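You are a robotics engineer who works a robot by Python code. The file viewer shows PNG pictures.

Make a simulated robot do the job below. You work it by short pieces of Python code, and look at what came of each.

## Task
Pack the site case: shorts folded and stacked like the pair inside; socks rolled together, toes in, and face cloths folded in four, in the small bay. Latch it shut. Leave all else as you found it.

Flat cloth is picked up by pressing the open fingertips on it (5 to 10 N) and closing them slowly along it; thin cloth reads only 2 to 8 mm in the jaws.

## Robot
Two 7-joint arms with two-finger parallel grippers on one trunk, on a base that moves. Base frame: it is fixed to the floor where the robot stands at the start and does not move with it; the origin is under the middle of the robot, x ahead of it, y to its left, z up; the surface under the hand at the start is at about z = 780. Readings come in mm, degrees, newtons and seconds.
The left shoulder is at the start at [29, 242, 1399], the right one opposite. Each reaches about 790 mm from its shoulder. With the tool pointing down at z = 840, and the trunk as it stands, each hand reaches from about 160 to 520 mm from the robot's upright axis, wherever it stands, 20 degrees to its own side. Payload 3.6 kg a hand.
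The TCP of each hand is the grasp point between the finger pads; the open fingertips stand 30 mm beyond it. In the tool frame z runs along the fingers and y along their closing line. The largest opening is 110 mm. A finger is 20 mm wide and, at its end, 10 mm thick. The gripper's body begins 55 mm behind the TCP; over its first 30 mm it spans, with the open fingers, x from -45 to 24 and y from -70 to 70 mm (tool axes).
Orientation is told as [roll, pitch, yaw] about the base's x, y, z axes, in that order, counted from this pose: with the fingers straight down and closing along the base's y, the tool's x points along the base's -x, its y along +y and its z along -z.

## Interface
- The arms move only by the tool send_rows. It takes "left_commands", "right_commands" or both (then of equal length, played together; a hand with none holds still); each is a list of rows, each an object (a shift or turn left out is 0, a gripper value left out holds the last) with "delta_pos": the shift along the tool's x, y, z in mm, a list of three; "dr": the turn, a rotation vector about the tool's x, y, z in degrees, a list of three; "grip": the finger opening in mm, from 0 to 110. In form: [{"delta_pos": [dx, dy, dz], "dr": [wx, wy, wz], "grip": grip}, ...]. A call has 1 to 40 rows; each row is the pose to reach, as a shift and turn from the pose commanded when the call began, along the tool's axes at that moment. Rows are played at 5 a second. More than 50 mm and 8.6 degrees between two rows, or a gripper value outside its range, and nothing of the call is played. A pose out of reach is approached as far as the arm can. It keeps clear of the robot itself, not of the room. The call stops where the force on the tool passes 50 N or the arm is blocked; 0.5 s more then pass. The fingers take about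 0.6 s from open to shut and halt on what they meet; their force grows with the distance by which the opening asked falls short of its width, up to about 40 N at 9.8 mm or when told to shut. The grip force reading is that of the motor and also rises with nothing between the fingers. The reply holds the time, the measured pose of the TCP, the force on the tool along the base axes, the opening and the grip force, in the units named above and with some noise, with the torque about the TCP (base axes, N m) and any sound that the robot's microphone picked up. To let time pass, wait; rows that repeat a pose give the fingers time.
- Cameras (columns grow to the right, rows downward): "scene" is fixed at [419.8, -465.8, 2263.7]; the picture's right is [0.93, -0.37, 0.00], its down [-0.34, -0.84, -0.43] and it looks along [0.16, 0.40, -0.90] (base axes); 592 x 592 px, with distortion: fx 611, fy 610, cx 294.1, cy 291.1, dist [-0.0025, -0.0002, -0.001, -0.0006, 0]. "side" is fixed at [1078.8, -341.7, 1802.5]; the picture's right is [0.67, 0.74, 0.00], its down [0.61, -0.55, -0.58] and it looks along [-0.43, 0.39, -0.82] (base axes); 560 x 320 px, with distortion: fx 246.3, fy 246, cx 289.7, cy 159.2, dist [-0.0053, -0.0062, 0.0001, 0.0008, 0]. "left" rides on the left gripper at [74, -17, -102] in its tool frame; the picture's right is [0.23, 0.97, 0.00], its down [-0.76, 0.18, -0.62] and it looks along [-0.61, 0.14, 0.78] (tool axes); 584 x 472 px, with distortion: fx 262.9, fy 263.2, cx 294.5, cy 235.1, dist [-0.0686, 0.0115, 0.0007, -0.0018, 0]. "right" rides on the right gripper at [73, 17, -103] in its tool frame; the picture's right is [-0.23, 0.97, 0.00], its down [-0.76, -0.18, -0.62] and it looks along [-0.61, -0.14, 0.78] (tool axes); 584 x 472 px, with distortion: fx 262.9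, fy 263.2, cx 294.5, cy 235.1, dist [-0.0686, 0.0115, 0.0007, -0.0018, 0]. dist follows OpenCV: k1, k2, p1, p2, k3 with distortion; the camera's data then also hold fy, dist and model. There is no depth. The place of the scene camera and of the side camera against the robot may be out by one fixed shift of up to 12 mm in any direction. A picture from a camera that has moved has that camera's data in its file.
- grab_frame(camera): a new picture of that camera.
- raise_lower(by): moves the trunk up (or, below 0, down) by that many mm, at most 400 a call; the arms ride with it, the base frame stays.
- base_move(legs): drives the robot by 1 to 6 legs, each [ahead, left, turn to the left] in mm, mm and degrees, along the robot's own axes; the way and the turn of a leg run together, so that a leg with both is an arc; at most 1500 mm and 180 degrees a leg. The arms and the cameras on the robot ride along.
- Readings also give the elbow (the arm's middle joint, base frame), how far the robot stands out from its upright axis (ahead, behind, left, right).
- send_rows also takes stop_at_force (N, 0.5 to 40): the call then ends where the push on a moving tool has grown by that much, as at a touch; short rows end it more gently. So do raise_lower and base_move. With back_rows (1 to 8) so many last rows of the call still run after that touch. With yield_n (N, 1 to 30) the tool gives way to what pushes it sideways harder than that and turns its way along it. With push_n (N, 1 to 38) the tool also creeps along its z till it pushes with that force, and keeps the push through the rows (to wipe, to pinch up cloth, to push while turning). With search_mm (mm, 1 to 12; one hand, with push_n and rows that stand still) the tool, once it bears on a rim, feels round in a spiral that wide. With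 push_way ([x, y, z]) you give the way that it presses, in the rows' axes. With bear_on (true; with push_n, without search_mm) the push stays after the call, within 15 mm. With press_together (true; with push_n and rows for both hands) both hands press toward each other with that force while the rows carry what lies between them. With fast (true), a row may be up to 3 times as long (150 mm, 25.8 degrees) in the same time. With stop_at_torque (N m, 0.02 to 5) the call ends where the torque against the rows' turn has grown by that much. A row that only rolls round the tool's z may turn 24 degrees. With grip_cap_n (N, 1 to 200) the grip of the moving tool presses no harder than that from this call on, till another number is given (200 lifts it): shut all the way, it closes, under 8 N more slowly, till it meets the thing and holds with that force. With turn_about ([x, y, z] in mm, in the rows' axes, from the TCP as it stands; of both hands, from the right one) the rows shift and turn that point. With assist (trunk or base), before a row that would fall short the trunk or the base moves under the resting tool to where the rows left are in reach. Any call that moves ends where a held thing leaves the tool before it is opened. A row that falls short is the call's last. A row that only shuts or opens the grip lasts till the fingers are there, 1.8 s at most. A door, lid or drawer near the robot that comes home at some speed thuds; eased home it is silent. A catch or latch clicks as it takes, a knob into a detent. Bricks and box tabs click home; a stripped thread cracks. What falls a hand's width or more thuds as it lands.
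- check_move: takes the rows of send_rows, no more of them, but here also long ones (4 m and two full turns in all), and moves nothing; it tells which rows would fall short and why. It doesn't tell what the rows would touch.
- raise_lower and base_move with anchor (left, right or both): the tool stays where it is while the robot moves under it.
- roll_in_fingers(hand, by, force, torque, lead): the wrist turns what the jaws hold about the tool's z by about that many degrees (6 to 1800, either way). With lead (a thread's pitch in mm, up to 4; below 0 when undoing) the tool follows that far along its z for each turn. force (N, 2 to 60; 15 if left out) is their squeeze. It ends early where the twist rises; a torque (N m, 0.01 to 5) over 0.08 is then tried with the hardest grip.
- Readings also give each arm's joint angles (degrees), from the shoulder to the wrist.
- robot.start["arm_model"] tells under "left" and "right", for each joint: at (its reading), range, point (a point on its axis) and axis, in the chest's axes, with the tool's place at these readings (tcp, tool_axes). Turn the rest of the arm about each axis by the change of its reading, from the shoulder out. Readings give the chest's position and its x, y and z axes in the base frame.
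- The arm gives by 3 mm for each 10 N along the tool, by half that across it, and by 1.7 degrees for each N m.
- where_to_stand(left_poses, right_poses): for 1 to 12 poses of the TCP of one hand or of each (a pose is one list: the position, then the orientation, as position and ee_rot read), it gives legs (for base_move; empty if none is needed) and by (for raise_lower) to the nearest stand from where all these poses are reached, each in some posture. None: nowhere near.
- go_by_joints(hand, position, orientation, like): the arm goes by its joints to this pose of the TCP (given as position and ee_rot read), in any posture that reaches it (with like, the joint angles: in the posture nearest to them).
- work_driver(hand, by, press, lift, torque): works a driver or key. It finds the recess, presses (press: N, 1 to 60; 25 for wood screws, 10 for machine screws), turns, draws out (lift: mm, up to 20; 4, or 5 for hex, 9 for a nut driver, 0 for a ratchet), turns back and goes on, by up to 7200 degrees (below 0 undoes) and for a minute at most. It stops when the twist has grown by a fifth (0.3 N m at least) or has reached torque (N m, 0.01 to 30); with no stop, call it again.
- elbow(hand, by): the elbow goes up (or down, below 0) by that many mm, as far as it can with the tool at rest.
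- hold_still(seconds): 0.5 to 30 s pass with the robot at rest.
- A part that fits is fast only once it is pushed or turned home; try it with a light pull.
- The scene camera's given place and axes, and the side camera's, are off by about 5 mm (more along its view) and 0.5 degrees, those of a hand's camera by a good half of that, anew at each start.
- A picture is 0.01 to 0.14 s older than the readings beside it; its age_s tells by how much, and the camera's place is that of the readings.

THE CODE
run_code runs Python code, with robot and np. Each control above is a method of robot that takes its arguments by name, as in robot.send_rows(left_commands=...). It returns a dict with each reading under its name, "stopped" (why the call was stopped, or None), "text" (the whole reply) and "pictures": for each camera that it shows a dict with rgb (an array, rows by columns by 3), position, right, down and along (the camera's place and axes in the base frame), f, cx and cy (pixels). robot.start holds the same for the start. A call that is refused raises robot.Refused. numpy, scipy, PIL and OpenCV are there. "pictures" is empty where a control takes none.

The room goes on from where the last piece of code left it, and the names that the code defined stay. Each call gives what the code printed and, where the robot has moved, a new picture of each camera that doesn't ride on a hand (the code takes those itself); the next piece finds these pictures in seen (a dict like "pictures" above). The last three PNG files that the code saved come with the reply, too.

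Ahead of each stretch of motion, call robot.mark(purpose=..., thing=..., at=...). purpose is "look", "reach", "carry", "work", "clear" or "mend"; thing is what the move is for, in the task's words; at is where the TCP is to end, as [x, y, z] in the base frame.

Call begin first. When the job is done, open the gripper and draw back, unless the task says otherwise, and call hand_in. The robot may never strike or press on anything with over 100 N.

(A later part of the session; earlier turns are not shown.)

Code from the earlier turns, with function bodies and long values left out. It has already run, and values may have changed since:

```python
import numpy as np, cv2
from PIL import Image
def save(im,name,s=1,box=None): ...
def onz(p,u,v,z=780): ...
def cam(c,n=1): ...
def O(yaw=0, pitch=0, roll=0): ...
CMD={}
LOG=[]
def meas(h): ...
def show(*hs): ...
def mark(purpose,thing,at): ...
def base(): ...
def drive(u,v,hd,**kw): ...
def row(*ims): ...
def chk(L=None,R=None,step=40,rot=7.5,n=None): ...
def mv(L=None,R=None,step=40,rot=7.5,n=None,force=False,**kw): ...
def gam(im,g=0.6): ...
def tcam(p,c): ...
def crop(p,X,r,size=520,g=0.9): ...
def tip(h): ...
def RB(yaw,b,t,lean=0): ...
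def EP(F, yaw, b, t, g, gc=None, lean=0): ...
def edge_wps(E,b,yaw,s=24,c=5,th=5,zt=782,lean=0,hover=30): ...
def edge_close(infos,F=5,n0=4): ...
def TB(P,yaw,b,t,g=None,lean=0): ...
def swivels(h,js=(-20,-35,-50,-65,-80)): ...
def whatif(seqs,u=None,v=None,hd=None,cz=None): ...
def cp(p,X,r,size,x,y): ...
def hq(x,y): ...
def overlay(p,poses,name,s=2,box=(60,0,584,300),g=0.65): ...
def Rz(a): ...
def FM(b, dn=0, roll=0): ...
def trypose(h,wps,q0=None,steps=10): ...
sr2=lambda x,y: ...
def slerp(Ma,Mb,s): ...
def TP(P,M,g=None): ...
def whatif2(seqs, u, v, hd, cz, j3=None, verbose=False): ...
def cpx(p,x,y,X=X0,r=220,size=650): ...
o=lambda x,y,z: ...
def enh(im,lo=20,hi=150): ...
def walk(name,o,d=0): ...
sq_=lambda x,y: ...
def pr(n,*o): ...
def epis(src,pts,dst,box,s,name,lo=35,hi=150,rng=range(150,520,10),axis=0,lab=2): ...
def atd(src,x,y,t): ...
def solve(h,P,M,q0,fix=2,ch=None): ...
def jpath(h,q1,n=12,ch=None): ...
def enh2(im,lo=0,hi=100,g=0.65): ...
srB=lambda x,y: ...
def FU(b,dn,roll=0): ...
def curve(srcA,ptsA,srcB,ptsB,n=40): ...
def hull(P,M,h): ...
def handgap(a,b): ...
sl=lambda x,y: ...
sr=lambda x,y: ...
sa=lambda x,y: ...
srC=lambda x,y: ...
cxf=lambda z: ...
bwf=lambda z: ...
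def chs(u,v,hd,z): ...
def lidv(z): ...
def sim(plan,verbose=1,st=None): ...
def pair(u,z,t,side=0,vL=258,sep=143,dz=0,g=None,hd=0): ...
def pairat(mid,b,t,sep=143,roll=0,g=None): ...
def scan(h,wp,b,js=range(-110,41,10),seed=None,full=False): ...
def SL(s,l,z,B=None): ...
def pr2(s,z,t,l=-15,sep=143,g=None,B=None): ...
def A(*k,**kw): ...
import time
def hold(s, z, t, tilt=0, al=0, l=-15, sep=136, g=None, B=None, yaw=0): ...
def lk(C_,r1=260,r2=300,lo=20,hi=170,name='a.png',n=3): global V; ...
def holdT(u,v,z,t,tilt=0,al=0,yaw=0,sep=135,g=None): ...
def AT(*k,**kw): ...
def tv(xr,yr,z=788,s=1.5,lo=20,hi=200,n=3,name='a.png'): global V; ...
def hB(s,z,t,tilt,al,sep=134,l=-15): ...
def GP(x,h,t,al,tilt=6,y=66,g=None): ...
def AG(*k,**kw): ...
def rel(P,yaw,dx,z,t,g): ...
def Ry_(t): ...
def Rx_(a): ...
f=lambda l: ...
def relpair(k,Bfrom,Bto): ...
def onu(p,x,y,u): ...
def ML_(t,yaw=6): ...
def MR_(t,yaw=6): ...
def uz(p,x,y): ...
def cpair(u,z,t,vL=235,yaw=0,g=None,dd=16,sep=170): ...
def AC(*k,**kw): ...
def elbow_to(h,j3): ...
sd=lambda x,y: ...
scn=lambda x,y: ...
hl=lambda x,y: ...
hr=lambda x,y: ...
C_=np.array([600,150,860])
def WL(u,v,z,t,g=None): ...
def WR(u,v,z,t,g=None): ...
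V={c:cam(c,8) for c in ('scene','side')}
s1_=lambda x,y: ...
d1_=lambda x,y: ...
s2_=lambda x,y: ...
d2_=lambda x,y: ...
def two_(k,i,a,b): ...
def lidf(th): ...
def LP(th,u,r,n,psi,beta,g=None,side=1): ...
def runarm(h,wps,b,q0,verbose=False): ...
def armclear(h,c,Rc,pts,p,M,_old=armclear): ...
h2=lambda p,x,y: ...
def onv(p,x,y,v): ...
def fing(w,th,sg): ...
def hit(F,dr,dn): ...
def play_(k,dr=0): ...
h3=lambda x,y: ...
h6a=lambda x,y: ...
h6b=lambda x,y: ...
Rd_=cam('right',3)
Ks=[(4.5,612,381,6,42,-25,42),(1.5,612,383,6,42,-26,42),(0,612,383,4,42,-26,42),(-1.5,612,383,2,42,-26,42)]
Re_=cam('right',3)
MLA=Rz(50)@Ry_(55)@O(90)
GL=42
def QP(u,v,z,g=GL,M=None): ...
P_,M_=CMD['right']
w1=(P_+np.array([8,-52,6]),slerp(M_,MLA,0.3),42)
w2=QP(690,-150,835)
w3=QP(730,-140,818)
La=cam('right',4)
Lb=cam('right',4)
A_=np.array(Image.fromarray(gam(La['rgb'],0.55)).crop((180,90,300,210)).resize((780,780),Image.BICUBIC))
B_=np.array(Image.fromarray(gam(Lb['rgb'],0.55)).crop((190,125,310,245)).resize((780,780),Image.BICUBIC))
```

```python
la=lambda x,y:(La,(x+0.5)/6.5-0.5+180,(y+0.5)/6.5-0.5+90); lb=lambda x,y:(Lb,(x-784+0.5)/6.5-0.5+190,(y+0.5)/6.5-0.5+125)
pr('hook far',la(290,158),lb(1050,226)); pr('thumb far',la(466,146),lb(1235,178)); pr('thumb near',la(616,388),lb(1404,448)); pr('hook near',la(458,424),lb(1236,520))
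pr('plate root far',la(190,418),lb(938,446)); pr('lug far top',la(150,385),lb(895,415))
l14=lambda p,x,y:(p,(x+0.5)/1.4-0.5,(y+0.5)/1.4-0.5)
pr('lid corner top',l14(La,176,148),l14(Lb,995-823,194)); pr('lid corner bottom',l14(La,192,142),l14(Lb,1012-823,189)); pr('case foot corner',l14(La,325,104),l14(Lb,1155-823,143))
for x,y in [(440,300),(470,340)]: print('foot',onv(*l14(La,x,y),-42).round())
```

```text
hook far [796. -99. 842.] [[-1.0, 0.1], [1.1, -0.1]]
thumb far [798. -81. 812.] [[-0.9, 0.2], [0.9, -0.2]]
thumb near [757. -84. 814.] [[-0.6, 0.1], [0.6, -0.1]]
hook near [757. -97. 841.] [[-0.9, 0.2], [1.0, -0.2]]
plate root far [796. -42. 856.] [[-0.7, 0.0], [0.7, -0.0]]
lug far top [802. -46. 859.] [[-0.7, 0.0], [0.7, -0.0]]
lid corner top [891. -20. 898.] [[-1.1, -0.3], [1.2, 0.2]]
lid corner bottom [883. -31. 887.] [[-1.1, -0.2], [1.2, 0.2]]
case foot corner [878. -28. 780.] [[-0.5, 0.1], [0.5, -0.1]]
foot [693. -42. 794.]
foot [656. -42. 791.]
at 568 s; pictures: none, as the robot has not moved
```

```python
MLA=Rz(47)@Ry_(55)@O(90)
def latch_path(uq,dv=0,dz=0,g=64):
    pts=[(uq-22,-96,808),(uq-2,-71,798),(uq,-80,814),(uq,-86,832),(uq,-85,851),(uq,-77,868),(uq,-64,879)]
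    return [QP(u,v+dv,z+dz,g) for u,v,z in pts]
Wl=latch_path(783)
mark('work','site case latch',QP(783,-45,883,64)[0])
r=mv(R=Wl,n=[4,3,2,2,2,2,2])
print(LOG[-1][-200:])
Lc=cam('right',4); save(gam(Lc['rgb'],0.6),'a.png',3,(140,60,440,300))
```

```text
pred right 17 rows; elbow v -458.0 -389.0 zmin 1117.0 q [54, 64, -87, 88, 164, 23, 172] err 40 []
  check: right hand would fall short: row 13, 14, 15, 16, 17 (row 13: joint 5, 7 at its end (1 is at the shoulder); short by 11.0 mm and 1.0 degrees; another posture of the arm reaches the last pose; with assist the robot looks for a place from which the rows are in reach)
Traceback (most recent call last):
  File "code270", line 7, in <module>
    r=mv(R=Wl,n=[4,3,2,2,2,2,2])
  File "code19", line 37, in mv
    if not chks(seqs) and not force: raise Halt('not moved')
                                     ^^^^^^^^^^^^^^^^^^^^^^^
Halt: not moved
at 568 s; pictures: scene, side
```

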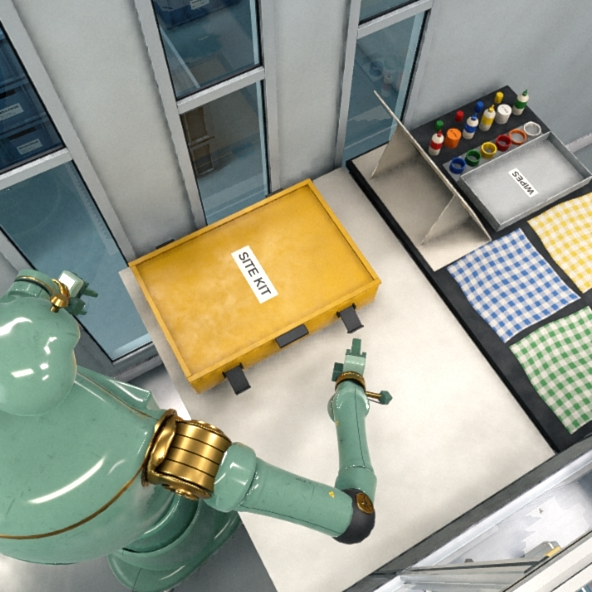

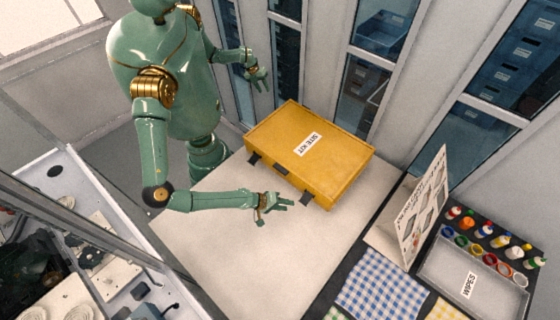

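```python
def bodyclear(w):
    P,M,g=w; pts=np.array([P+M@np.array([x,y,z]) for x in np.linspace(-45,24,6) for y in np.linspace(-70,70,15) for z in (-55,-70,-85)])
    def dbox(lo,hi): return np.linalg.norm(np.maximum(np.maximum(np.array(lo)-pts,pts-np.array(hi)),0),axis=1).min()
    return round(dbox([349,-48,783],[880,320,902])),round(dbox([573,-76,885],[655,-40,902])),round(pts[:,2].min()-785)
for b_,t_ in ((40,55),(35,55),(30,55),(35,50)):
    MLA=Rz(b_)@Ry_(t_)@O(90); Wl=latch_path(783)+[QP(783,-44,883,64)]
    print(b_,t_,[bodyclear(w) for w in (Wl[1],Wl[4],Wl[-1])]); print(chk(R=Wl,n=[4,3,2,2,2,2,2,2]))
```

```text
40 55 [(15, 45, 31), (49, 54, 84), (25, 28, 116)]
  pred right 19 rows; elbow v -459.0 -385.0 zmin 1104.0 q [57, 60, -90, 90, 164, 36, 172] err 33 []
  check: right hand would fall short: row 15, 16, 17, 18, 19 (row 15: joint 5, 7 at its end (1 is at the shoulder); short by 11.0 mm and 1.0 degrees; another posture of the arm reaches the last pose; with assist the robot looks for a place from which the rows are in reach)
False
35 55 [(11, 40, 31), (44, 46, 84), (18, 21, 116)]
  pred right 19 rows; elbow v -459.0 -381.0 zmin 1086.0 q [56, 59, -88, 91, 164, 43, 172] err 23 []
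  check: right hand would fall short: row 16, 17, 18, 19 (row 16: joint 5, 7 at its end (1 is at the shoulder); short by 9.0 mm and 0.0 degrees; another posture of the arm reaches the last pose; with assist the robot looks for a place from which the rows are in reach)
False
30 55 [(8, 36, 31), (39, 37, 84), (11, 19, 116)]
  pred right 19 rows; elbow v -459.0 -380.0 zmin 1072.0 q [45, 57, -72, 91, 164, 51, 164] err 17 []
  check: right hand would fall short: row 17, 18, 19 (row 17: joint 5, 7 at its end (1 is at the shoulder); short by 7.0 mm and 0.0 degrees; another posture of the arm reaches the last pose; with assist the robot looks for a place from which the rows are in reach)
False
35 50 [(8, 40, 39), (43, 46, 92), (20, 30, 124)]
  pred right 19 rows; elbow v -456.0 -361.0 zmin 1128.0 q [71, 58, -106, 90, 164, 43, 172] err 86 []
  check: right hand would fall short: row 5, 6, 7, 8, 9, 10, 11, 12, 13, 14, 15, 16, 17, 18, 19 (row 5: joint 5, 7 at its end (1 is at the shoulder); short by 14.0 mm and 0.0 degrees; another posture of the arm reaches the last pose; with assist the robot looks for a place from which the rows are in reach)
False
at 568 s; pictures: scene, side
```

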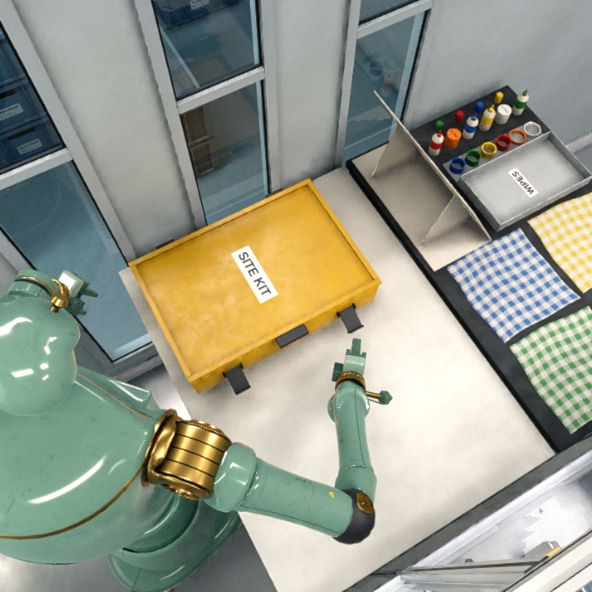

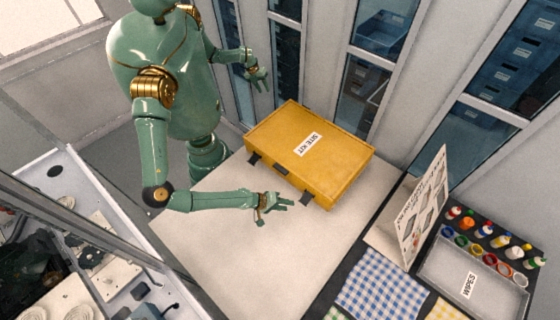

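```python
def latch_path(uq,b_,ts,dv=0,dz=0,g=64):
    pts=[(uq-22,-96,808),(uq-2,-71,798),(uq,-80,815),(uq,-86,834),(uq,-85,854),(uq,-77,872),(uq,-63,883),(uq,-44,887)]
    return [QP(u,v+dv,z+dz,g,Rz(b_)@Ry_(t)@O(90)) for (u,v,z),t in zip(pts,ts)]
for b_,ts in ((45,[56,56,58,61,64,67,69,70]),(40,[56,56,58,61,64,67,69,70]),(40,[57,58,61,65,69,72,74,75]),(36,[56,56,58,61,64,66,67,68])):
    Wl=latch_path(783,b_,ts)
    print(b_,[bodyclear(w) for w in (Wl[1],Wl[4],Wl[-1])]); print(chk(R=Wl,n=[4,3,2,2,2,2,2,2]))
```

```text
45 [(19, 52, 29), (59, 62, 72), (30, 33, 95)]
  pred right 19 rows; elbow v -459.0 -391.0 zmin 1094.0 q [15, 50, -34, 87, 148, 19, 167] err 0 []
True
40 [(16, 45, 29), (53, 54, 72), (23, 23, 95)]
  pred right 19 rows; elbow v -459.0 -390.0 zmin 1085.0 q [14, 48, -32, 89, 147, 27, 163] err 0 []
True
40 [(18, 45, 26), (55, 54, 64), (23, 23, 87)]
  pred right 19 rows; elbow v -459.0 -391.0 zmin 1048.0 q [7, 38, -18, 87, 143, 18, 159] err 0 []
True
36 [(13, 41, 29), (49, 48, 72), (18, 14, 99)]
  pred right 19 rows; elbow v -459.0 -387.0 zmin 1079.0 q [14, 46, -31, 91, 151, 34, 156] err 0 []
True
at 568 s; pictures: scene, side
```

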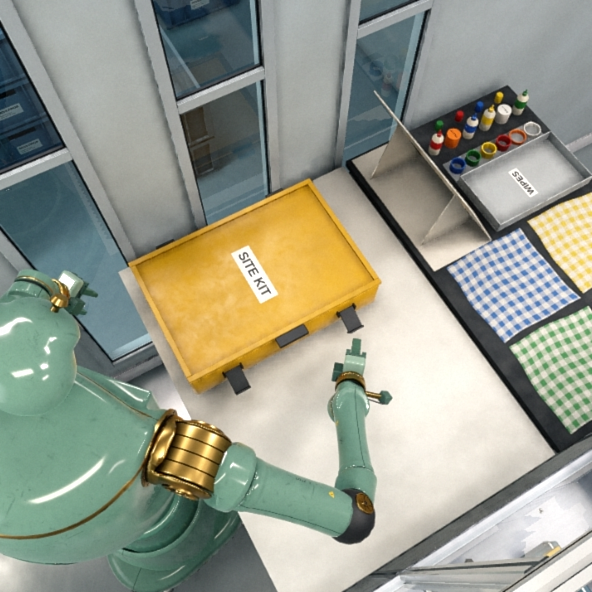

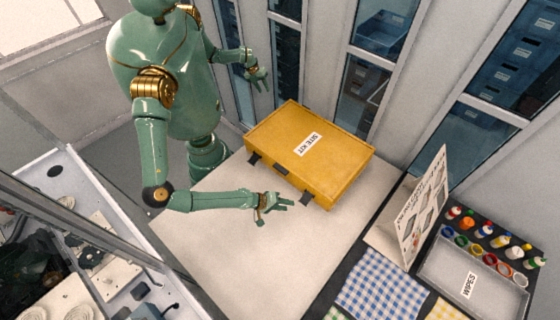

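```python
TS=[56,56,58,61,64,67,69,70]
Wl=latch_path(783,42,TS)
r=mv(R=Wl[:7],n=[4,3,2,2,2,2,2])
Lc=cam('right',4); save(gam(Lc['rgb'],0.6),'a.png',3,(140,60,440,300))
```

```text
pred right 17 rows; elbow v -459.0 -391.0 zmin 1096.0 q [12, 51, -32, 89, 148, 22, 167] err 0 []
   stops so far : 1
R [776.  -82.  924.9] ypr [132.  -0. -69.] F [ 0.9 -2.9 -0.5] gap 64.2 gf 0.1 elb [ 496. -429. 1092.] q [10, 50, -30, 90, 151, 22, 162]
at 573 s; pictures: scene, side, a.png
```

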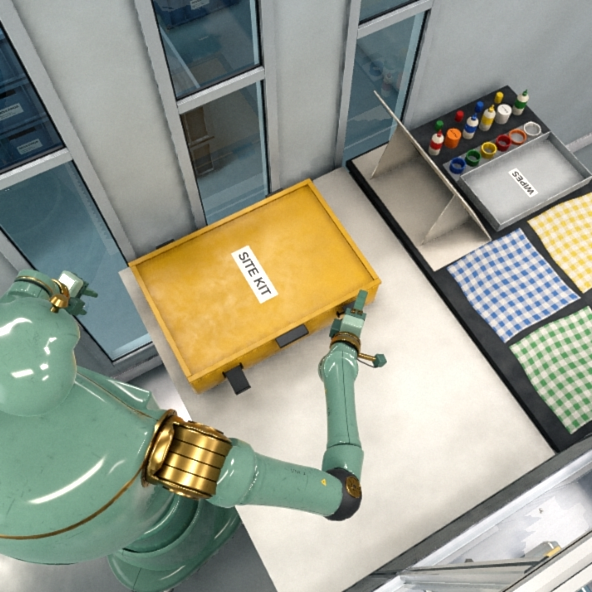

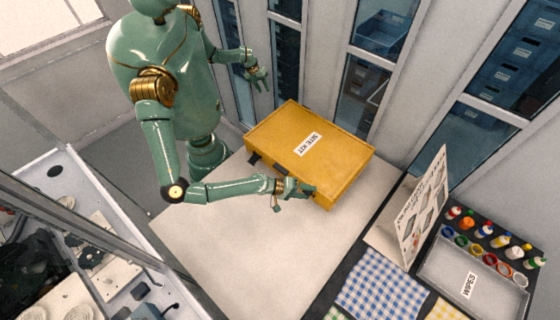

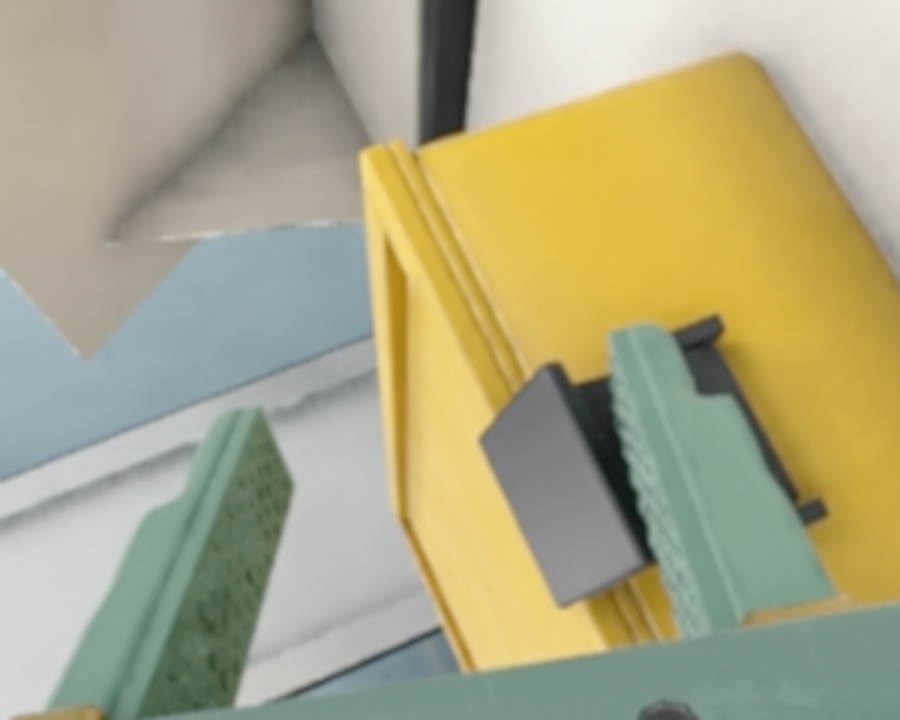

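```python
Mp=Rz(42)@Ry_(70)@O(90)
r=mv(R=[QP(783,-52,886,64,Mp),QP(783,-42,886,64,Mp)],n=[2,3],stop_at_force=12)
print(r['text'][-350:]); print([k for k in r if 'sound' in k or 'hear' in k])
Ld=cam('right',4); save(gam(Ld['rgb'],0.6),'a.png',3,(140,60,440,300))
P_,M_=meas('right'); print('Q',(P_+30*M_[:,2]+32*M_[:,1]-10*M_[:,0]).round(1))
```

```text
pred right 5 rows; elbow v -424.0 -412.0 zmin 1082.0 q [13, 47, -31, 88, 150, 23, 161] err 0 []
   heard : click
   stops so far : 1
R [776.3 -65.1 926.6] ypr [132.  -1. -70.] F [  0.9 -10.4  -0.2] gap 64.2 gf 0.9 elb [ 498. -416. 1084.] q [13, 48, -31, 89, 151, 24, 160]
 joints allow a turn about the tool's z of: [30.0, -360.0]
trunk travel left (down, up): [-413.0, 351.0]
robot x, y, heading: [126.1, -127.1, 49.4]
stands out: [590.0, 290.0, 480.0, 540.0]
chest position: [142.4, -109.7, 1298.8]
chest axes: [[0.6467, 0.7599, -0.0655], [-0.7615, 0.6482, 0.0006], [0.0429, 0.0495, 0.9979]]
heard: click
stops so far: 1
['heard']
Q [782.5 -46.6 886.1]
at 574 s; pictures: scene, side, a.png
```

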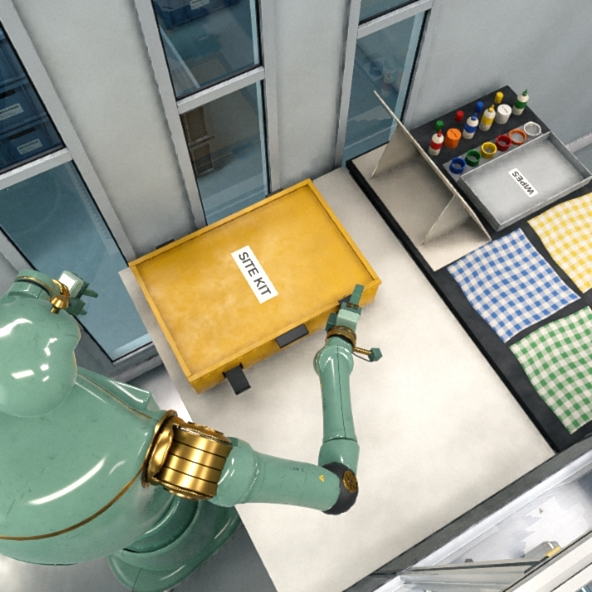

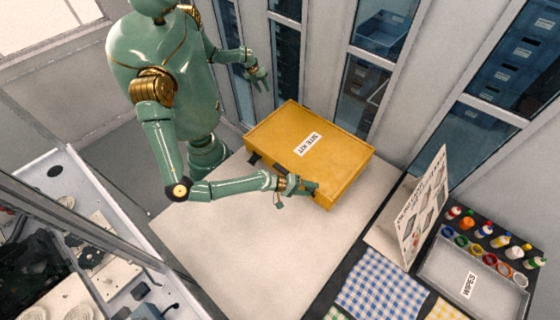

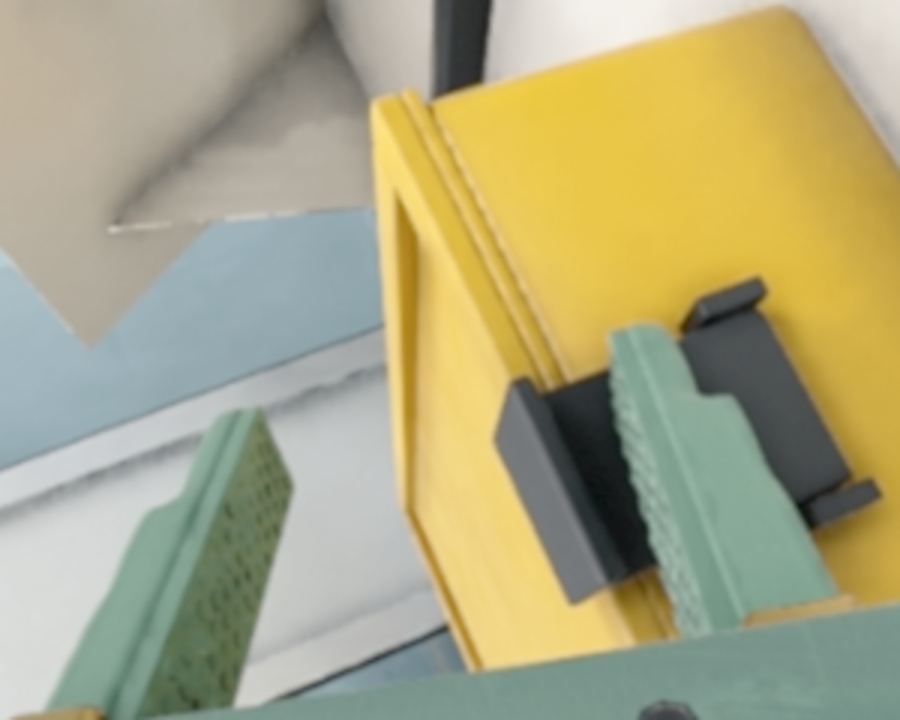

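```python
mark('clear','site case latch',QP(745,-150,830,64,Rz(42)@Ry_(58)@O(90))[0])
r=mv(R=[QP(776,-90,876,64,Rz(42)@Ry_(68)@O(90)),QP(748,-150,832,64,Rz(42)@Ry_(58)@O(90))],step=22)
Le=cam('right',4); save(gam(Le['rgb'],0.6),'a.png',3,(140,60,440,300))
Bq=base()
mark('reach','site case latch',QP(461,-71,798,64,Rz(42)@Ry_(56)@O(90))[0])
r=drive(Bq[0]-322,Bq[1],Bq[2])
Lf=cam('right',4); save(gam(Lf['rgb'],0.6),'b.png',3,(140,60,440,300)); print(tip('right').round(1))
```

```text
pred right 7 rows; elbow v -477.0 -425.0 zmin 1088.0 q [0, 60, -30, 92, 157, 20, 166] err 0 []
   stops so far : 1
R [ 747.2 -164.1  876. ] ypr [132.   0. -58.] F [ 0.8 -2.1 -0.2] gap 64.2 gf 0.1 elb [ 489. -478. 1126.] q [-1, 60, -29, 93, 158, 20, 166]
   stops so far : 1
base [-212.6 -146.1   42.2] chest [-191. -131. 1299.]
L [-104.1  240.   957. ] ypr [-65.  -0.  22.] F [-0.  -0.3 -0.7] gap 39.1 gf 0.0 elb [-439.  190. 1031.] q [1, 33, -20, 136, 64, -117, -29]
R [ 428.8 -168.3  875.4] ypr [132.   0. -58.] F [ 1.  -2.5 -0.1] gap 64.2 gf 0.0 elb [ 170. -483. 1125.] q [-1, 60, -29, 93, 158, 20, 165]
[ 447.7 -151.3  859.5]
at 579 s; pictures: scene, side, a.png, b.png
```

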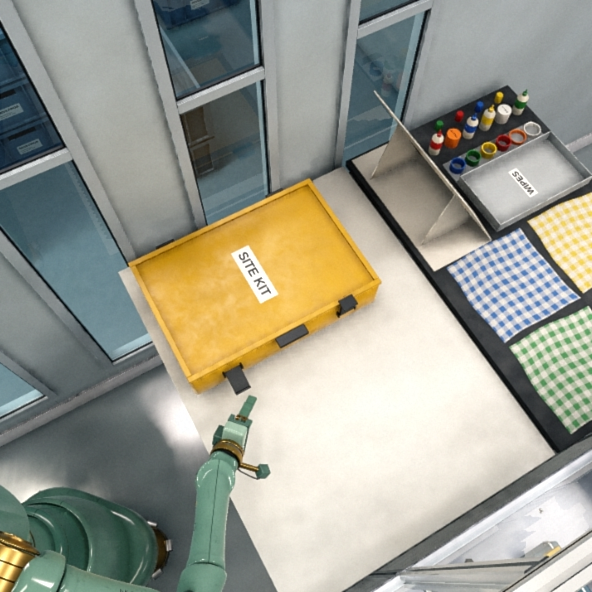

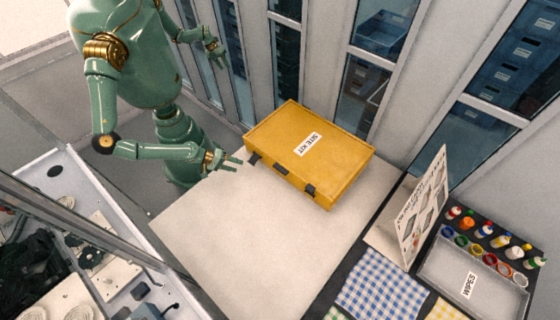

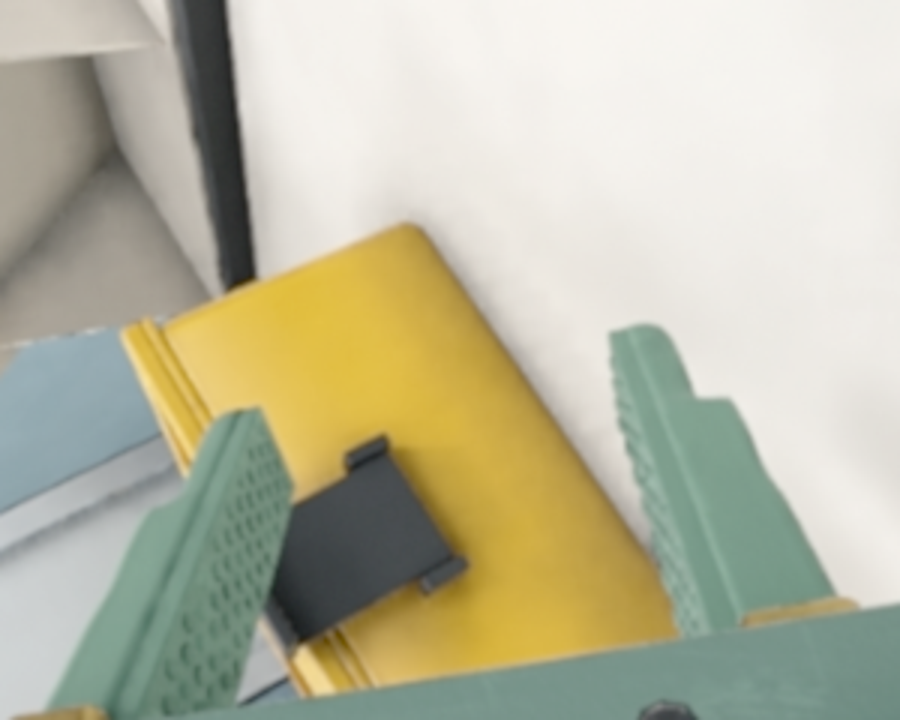

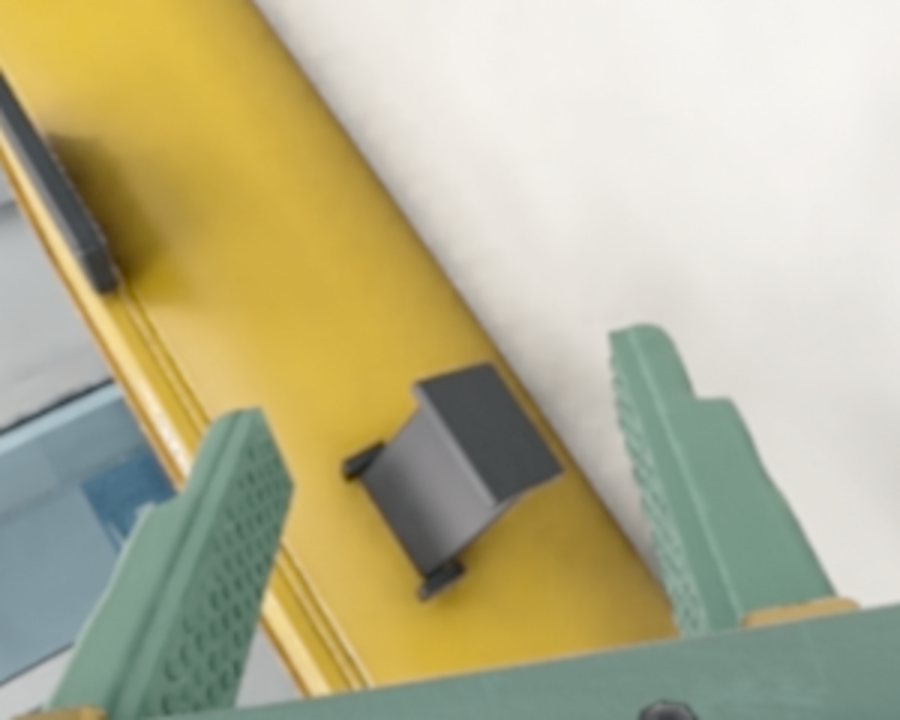

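```python
Wl=latch_path(464,42,TS,dv=-4)
mark('work','site case latch',QP(464,-49,886,64,Mp)[0])
r=mv(R=Wl[:7],n=[4,3,2,2,2,2,2])
r=mv(R=[QP(464,-56,886,64,Mp),QP(464,-46,886,64,Mp)],n=[2,3],stop_at_force=12)
Ld=cam('right',4); save(gam(Ld['rgb'],0.6),'a.png',3,(140,60,440,300))
P_,M_=meas('right'); print('Q',(P_+30*M_[:,2]+32*M_[:,1]-10*M_[:,0]).round(1))
```

```text
pred right 17 rows; elbow v -468.0 -396.0 zmin 1096.0 q [12, 51, -33, 90, 148, 23, 167] err 0 []
   stops so far : 1
R [458.3 -85.4 924. ] ypr [132.   0. -69.] F [ 0.8 -3.  -1.1] gap 64.2 gf 0.1 elb [ 180. -434. 1092.] q [11, 50, -31, 90, 150, 22, 164]
  pred right 5 rows; elbow v -429.0 -418.0 zmin 1084.0 q [14, 48, -32, 89, 149, 24, 162] err 0 []
   heard : click
   stops so far : 1
R [457.6 -67.4 925.7] ypr [132.  -0. -70.] F [ 0.6 -6.4 -0.5] gap 64.2 gf 0.6 elb [ 181. -420. 1085.] q [14, 48, -32, 89, 150, 24, 162]
Q [463.6 -48.6 885.3]
at 584 s; pictures: scene, side, a.png
```

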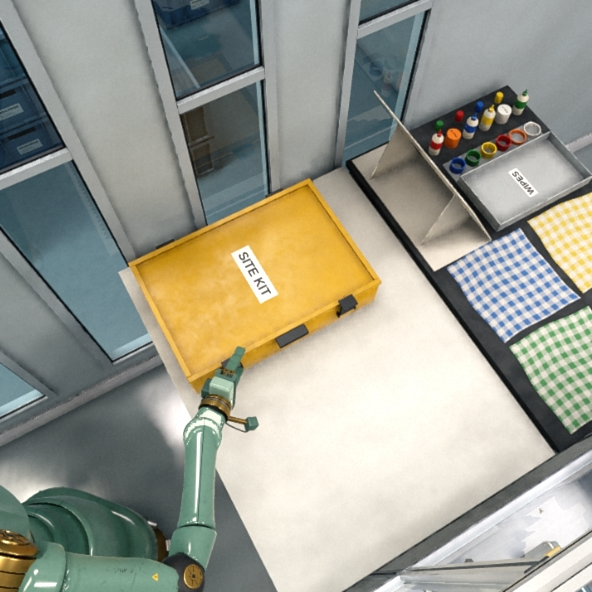

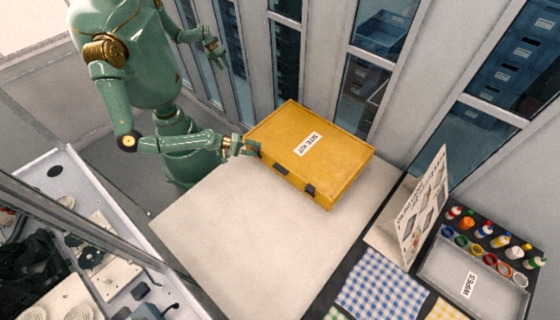

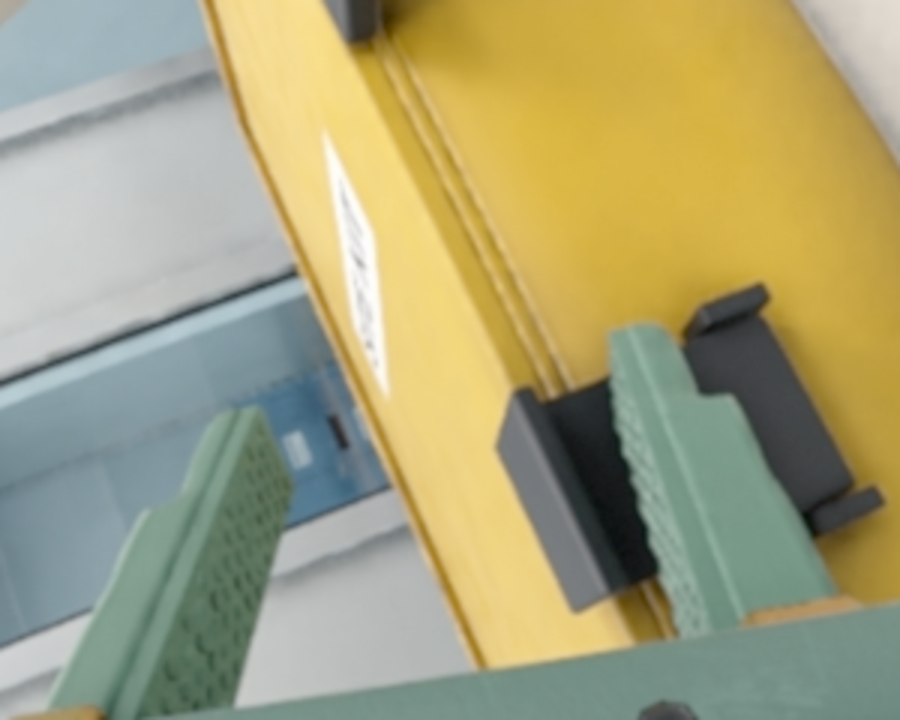

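```python
wE=QP(370,-215,900,70,Rz(42)@Ry_(66)@O(90))
mark('clear','site case',wE[0])
r=mv(R=[QP(456,-95,878,64,Rz(42)@Ry_(69)@O(90)),wE],step=26)
time.sleep(1.5)
V={c:cam(c,6) for c in ('scene','side')}
C_=np.array([615,40,870.]); save(row(crop(V['scene'],C_,330,750,0.9),crop(V['side'],C_,330,750,0.9)),'a.png')
Lg=cam('right',4); save(gam(Lg['rgb'],0.7),'b.png',2); show()
S0={c:tcam(robot.start['pictures'][c],c) for c in ('scene','side')}
save(np.vstack([row(S0['scene']['rgb'],V['scene']['rgb'])]),'c.png',1.3)
```

```text
pred right 8 rows; elbow v -556.0 -436.0 zmin 1087.0 q [-40, 55, 8, 114, 143, 17, 172] err 0 ['elbow-wall']
Traceback (most recent call last):
  File "code277", line 3, in <module>
    r=mv(R=[QP(456,-95,878,64,Rz(42)@Ry_(69)@O(90)),wE],step=26)
  File "code19", line 37, in mv
    if not chks(seqs) and not force: raise Halt('not moved')
                                     ^^^^^^^^^^^^^^^^^^^^^^^
Halt: not moved
at 584 s; pictures: scene, side
```

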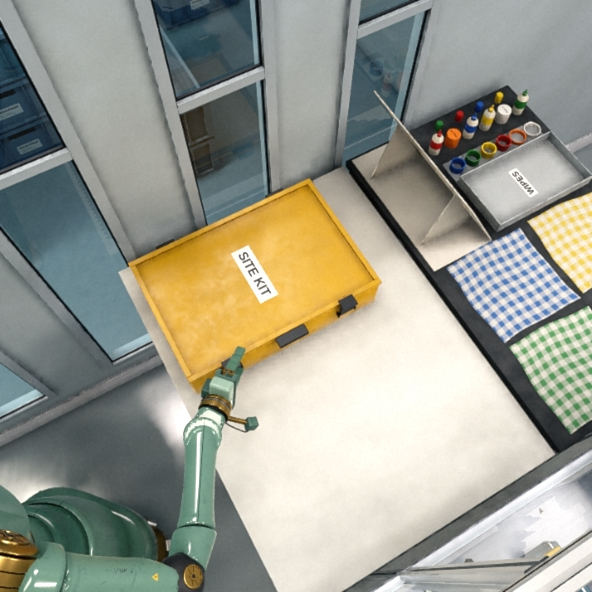

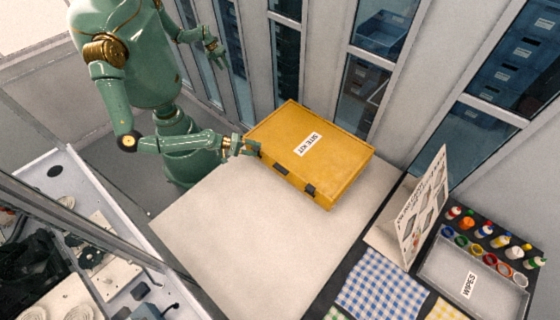

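```python
wE=QP(290,-150,910,70,Rz(35)@Ry_(62)@O(90))
mark('clear','site case',wE[0])
r=mv(R=[QP(450,-100,878,64,Rz(42)@Ry_(69)@O(90)),wE],step=26)
time.sleep(1.5)
V={c:cam(c,6) for c in ('scene','side')}
C_=np.array([615,40,870.]); save(row(crop(V['scene'],C_,330,750,0.9),crop(V['side'],C_,330,750,0.9)),'a.png')
Lg=cam('right',4); save(gam(Lg['rgb'],0.7),'b.png',2); show()
S0=robot.start['pictures']
save(row(S0['scene']['rgb'],V['scene']['rgb']),'c.png',1.3)
```

```text
pred right 10 rows; elbow v -533.0 -433.0 zmin 1086.0 q [-26, 58, -17, 131, 135, 58, 158] err 0 []
   stops so far : 1
R [ 286.2 -164.   955.5] ypr [125.   0. -62.] F [ 0.9 -2.5 -0.4] gap 69.9 gf 0.1 elb [ 105. -534. 1129.] q [-28, 56, -15, 131, 135, 57, 157]
L [-104.3  239.6  957. ] ypr [-65.   0.  22.] F [-0.2 -0.5 -0.6] gap 39.1 gf 0.0 elb [-439.  191. 1030.] q [1, 33, -20, 136, 64, -118, -29]
R [ 286.2 -164.   955.5] ypr [125.   0. -62.] F [ 0.9 -2.5 -0.4] gap 69.9 gf 0.1 elb [ 105. -534. 1129.] q [-28, 56, -15, 131, 135, 57, 157]
at 587 s; pictures: scene, side, a.png, b.png, c.png
```

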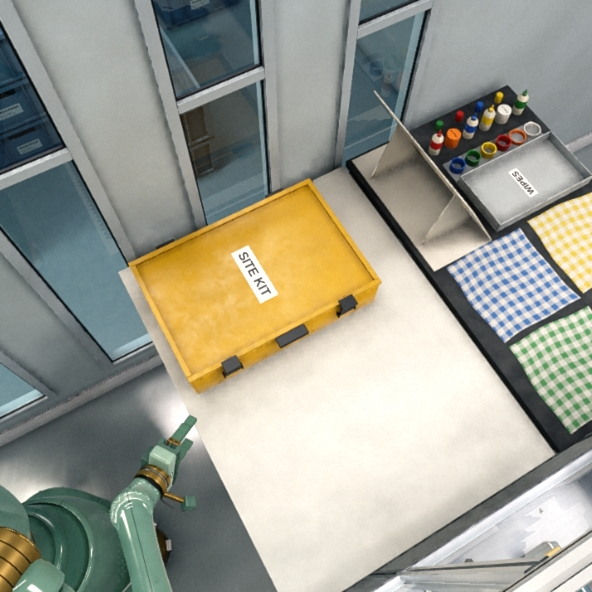

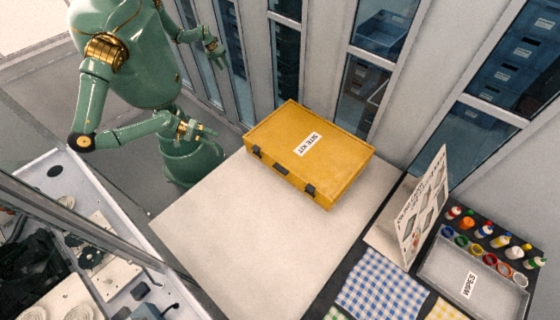

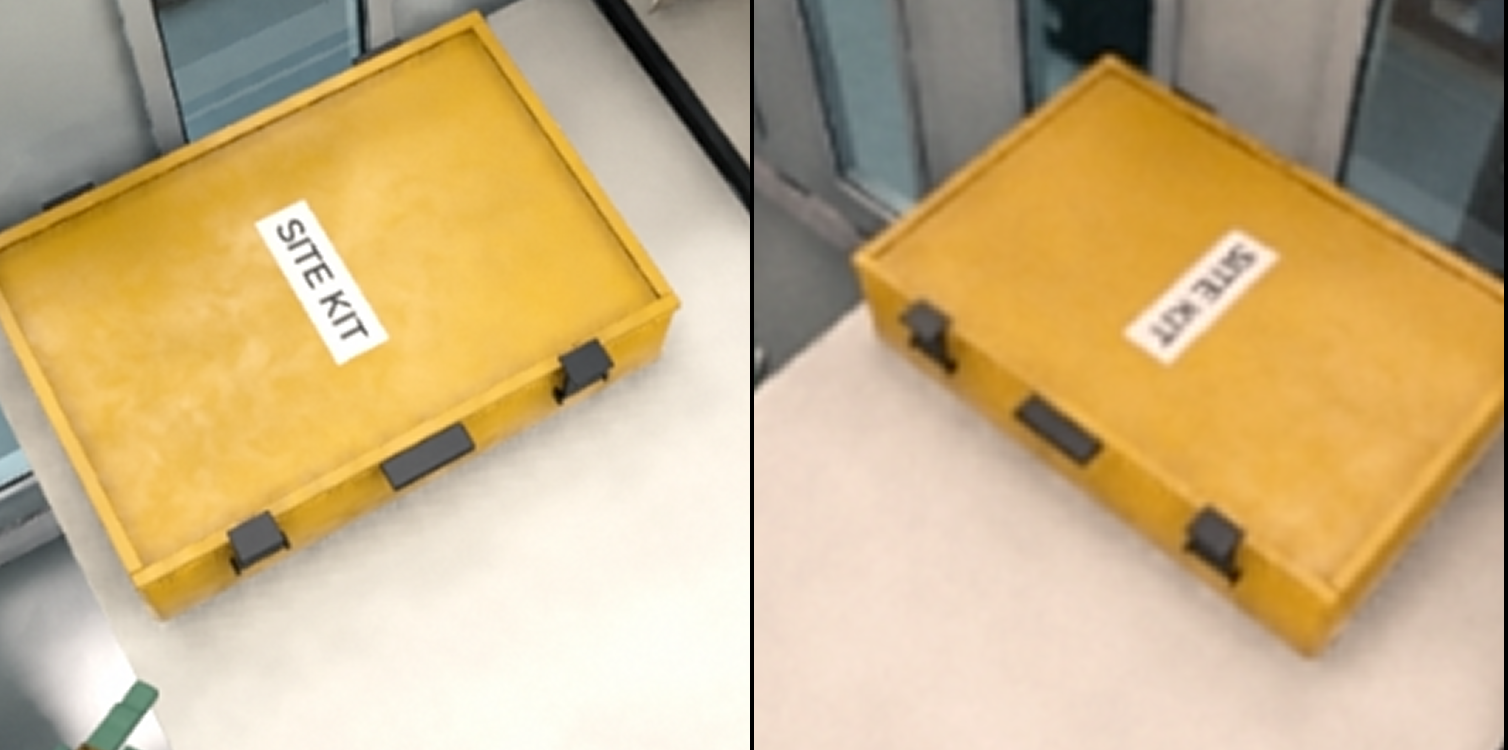

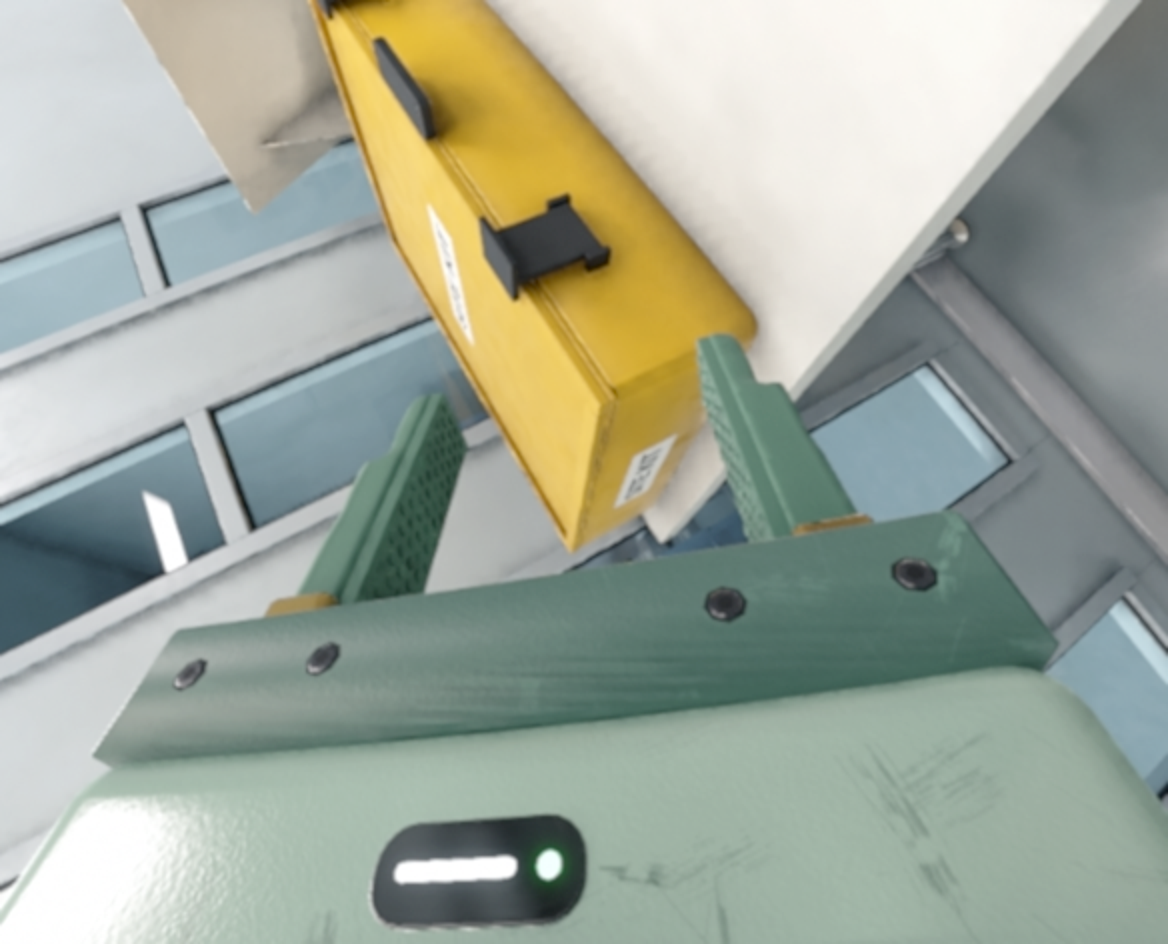

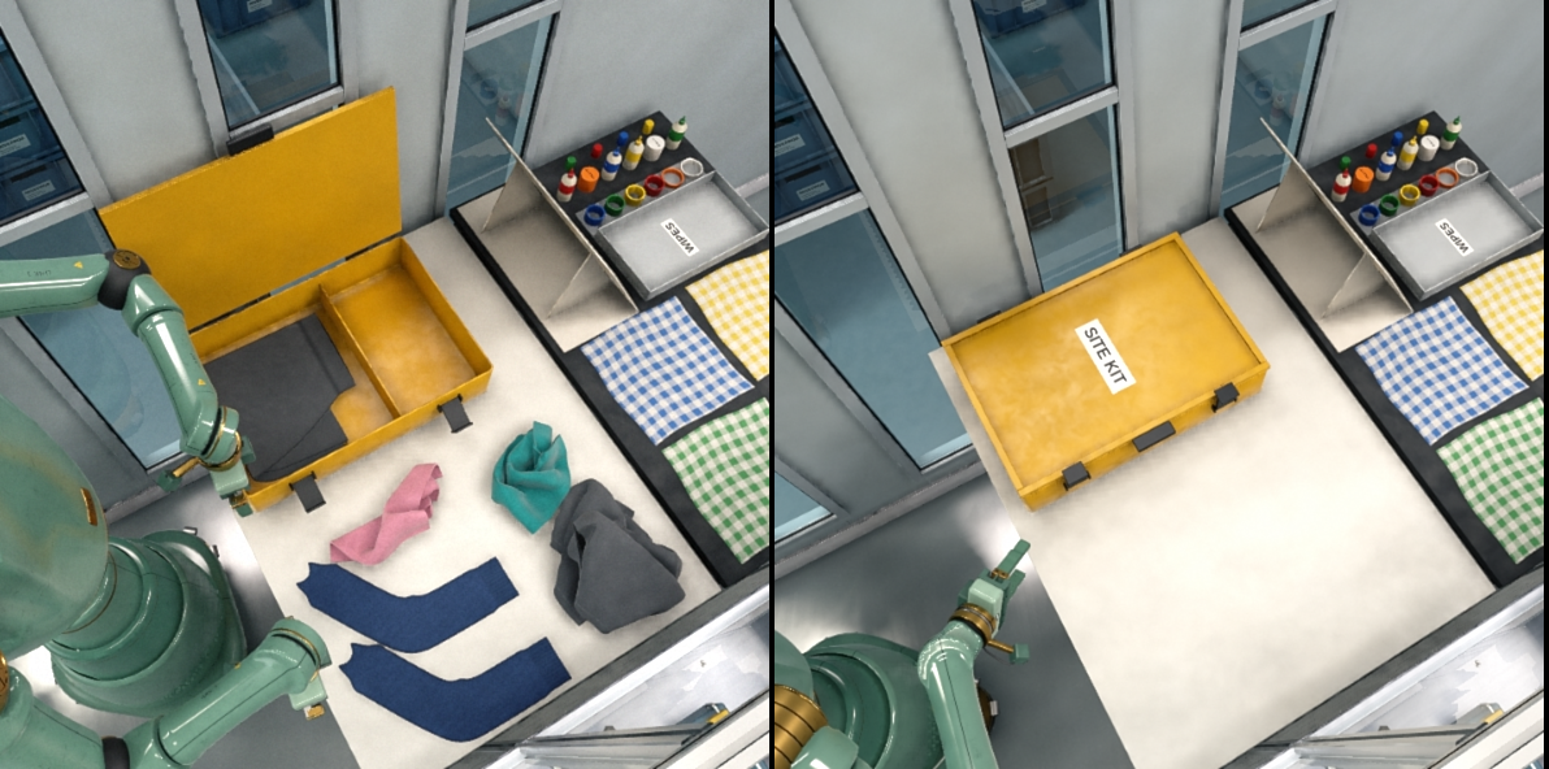

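Request:
hand_in()

```text
Handed in.
```

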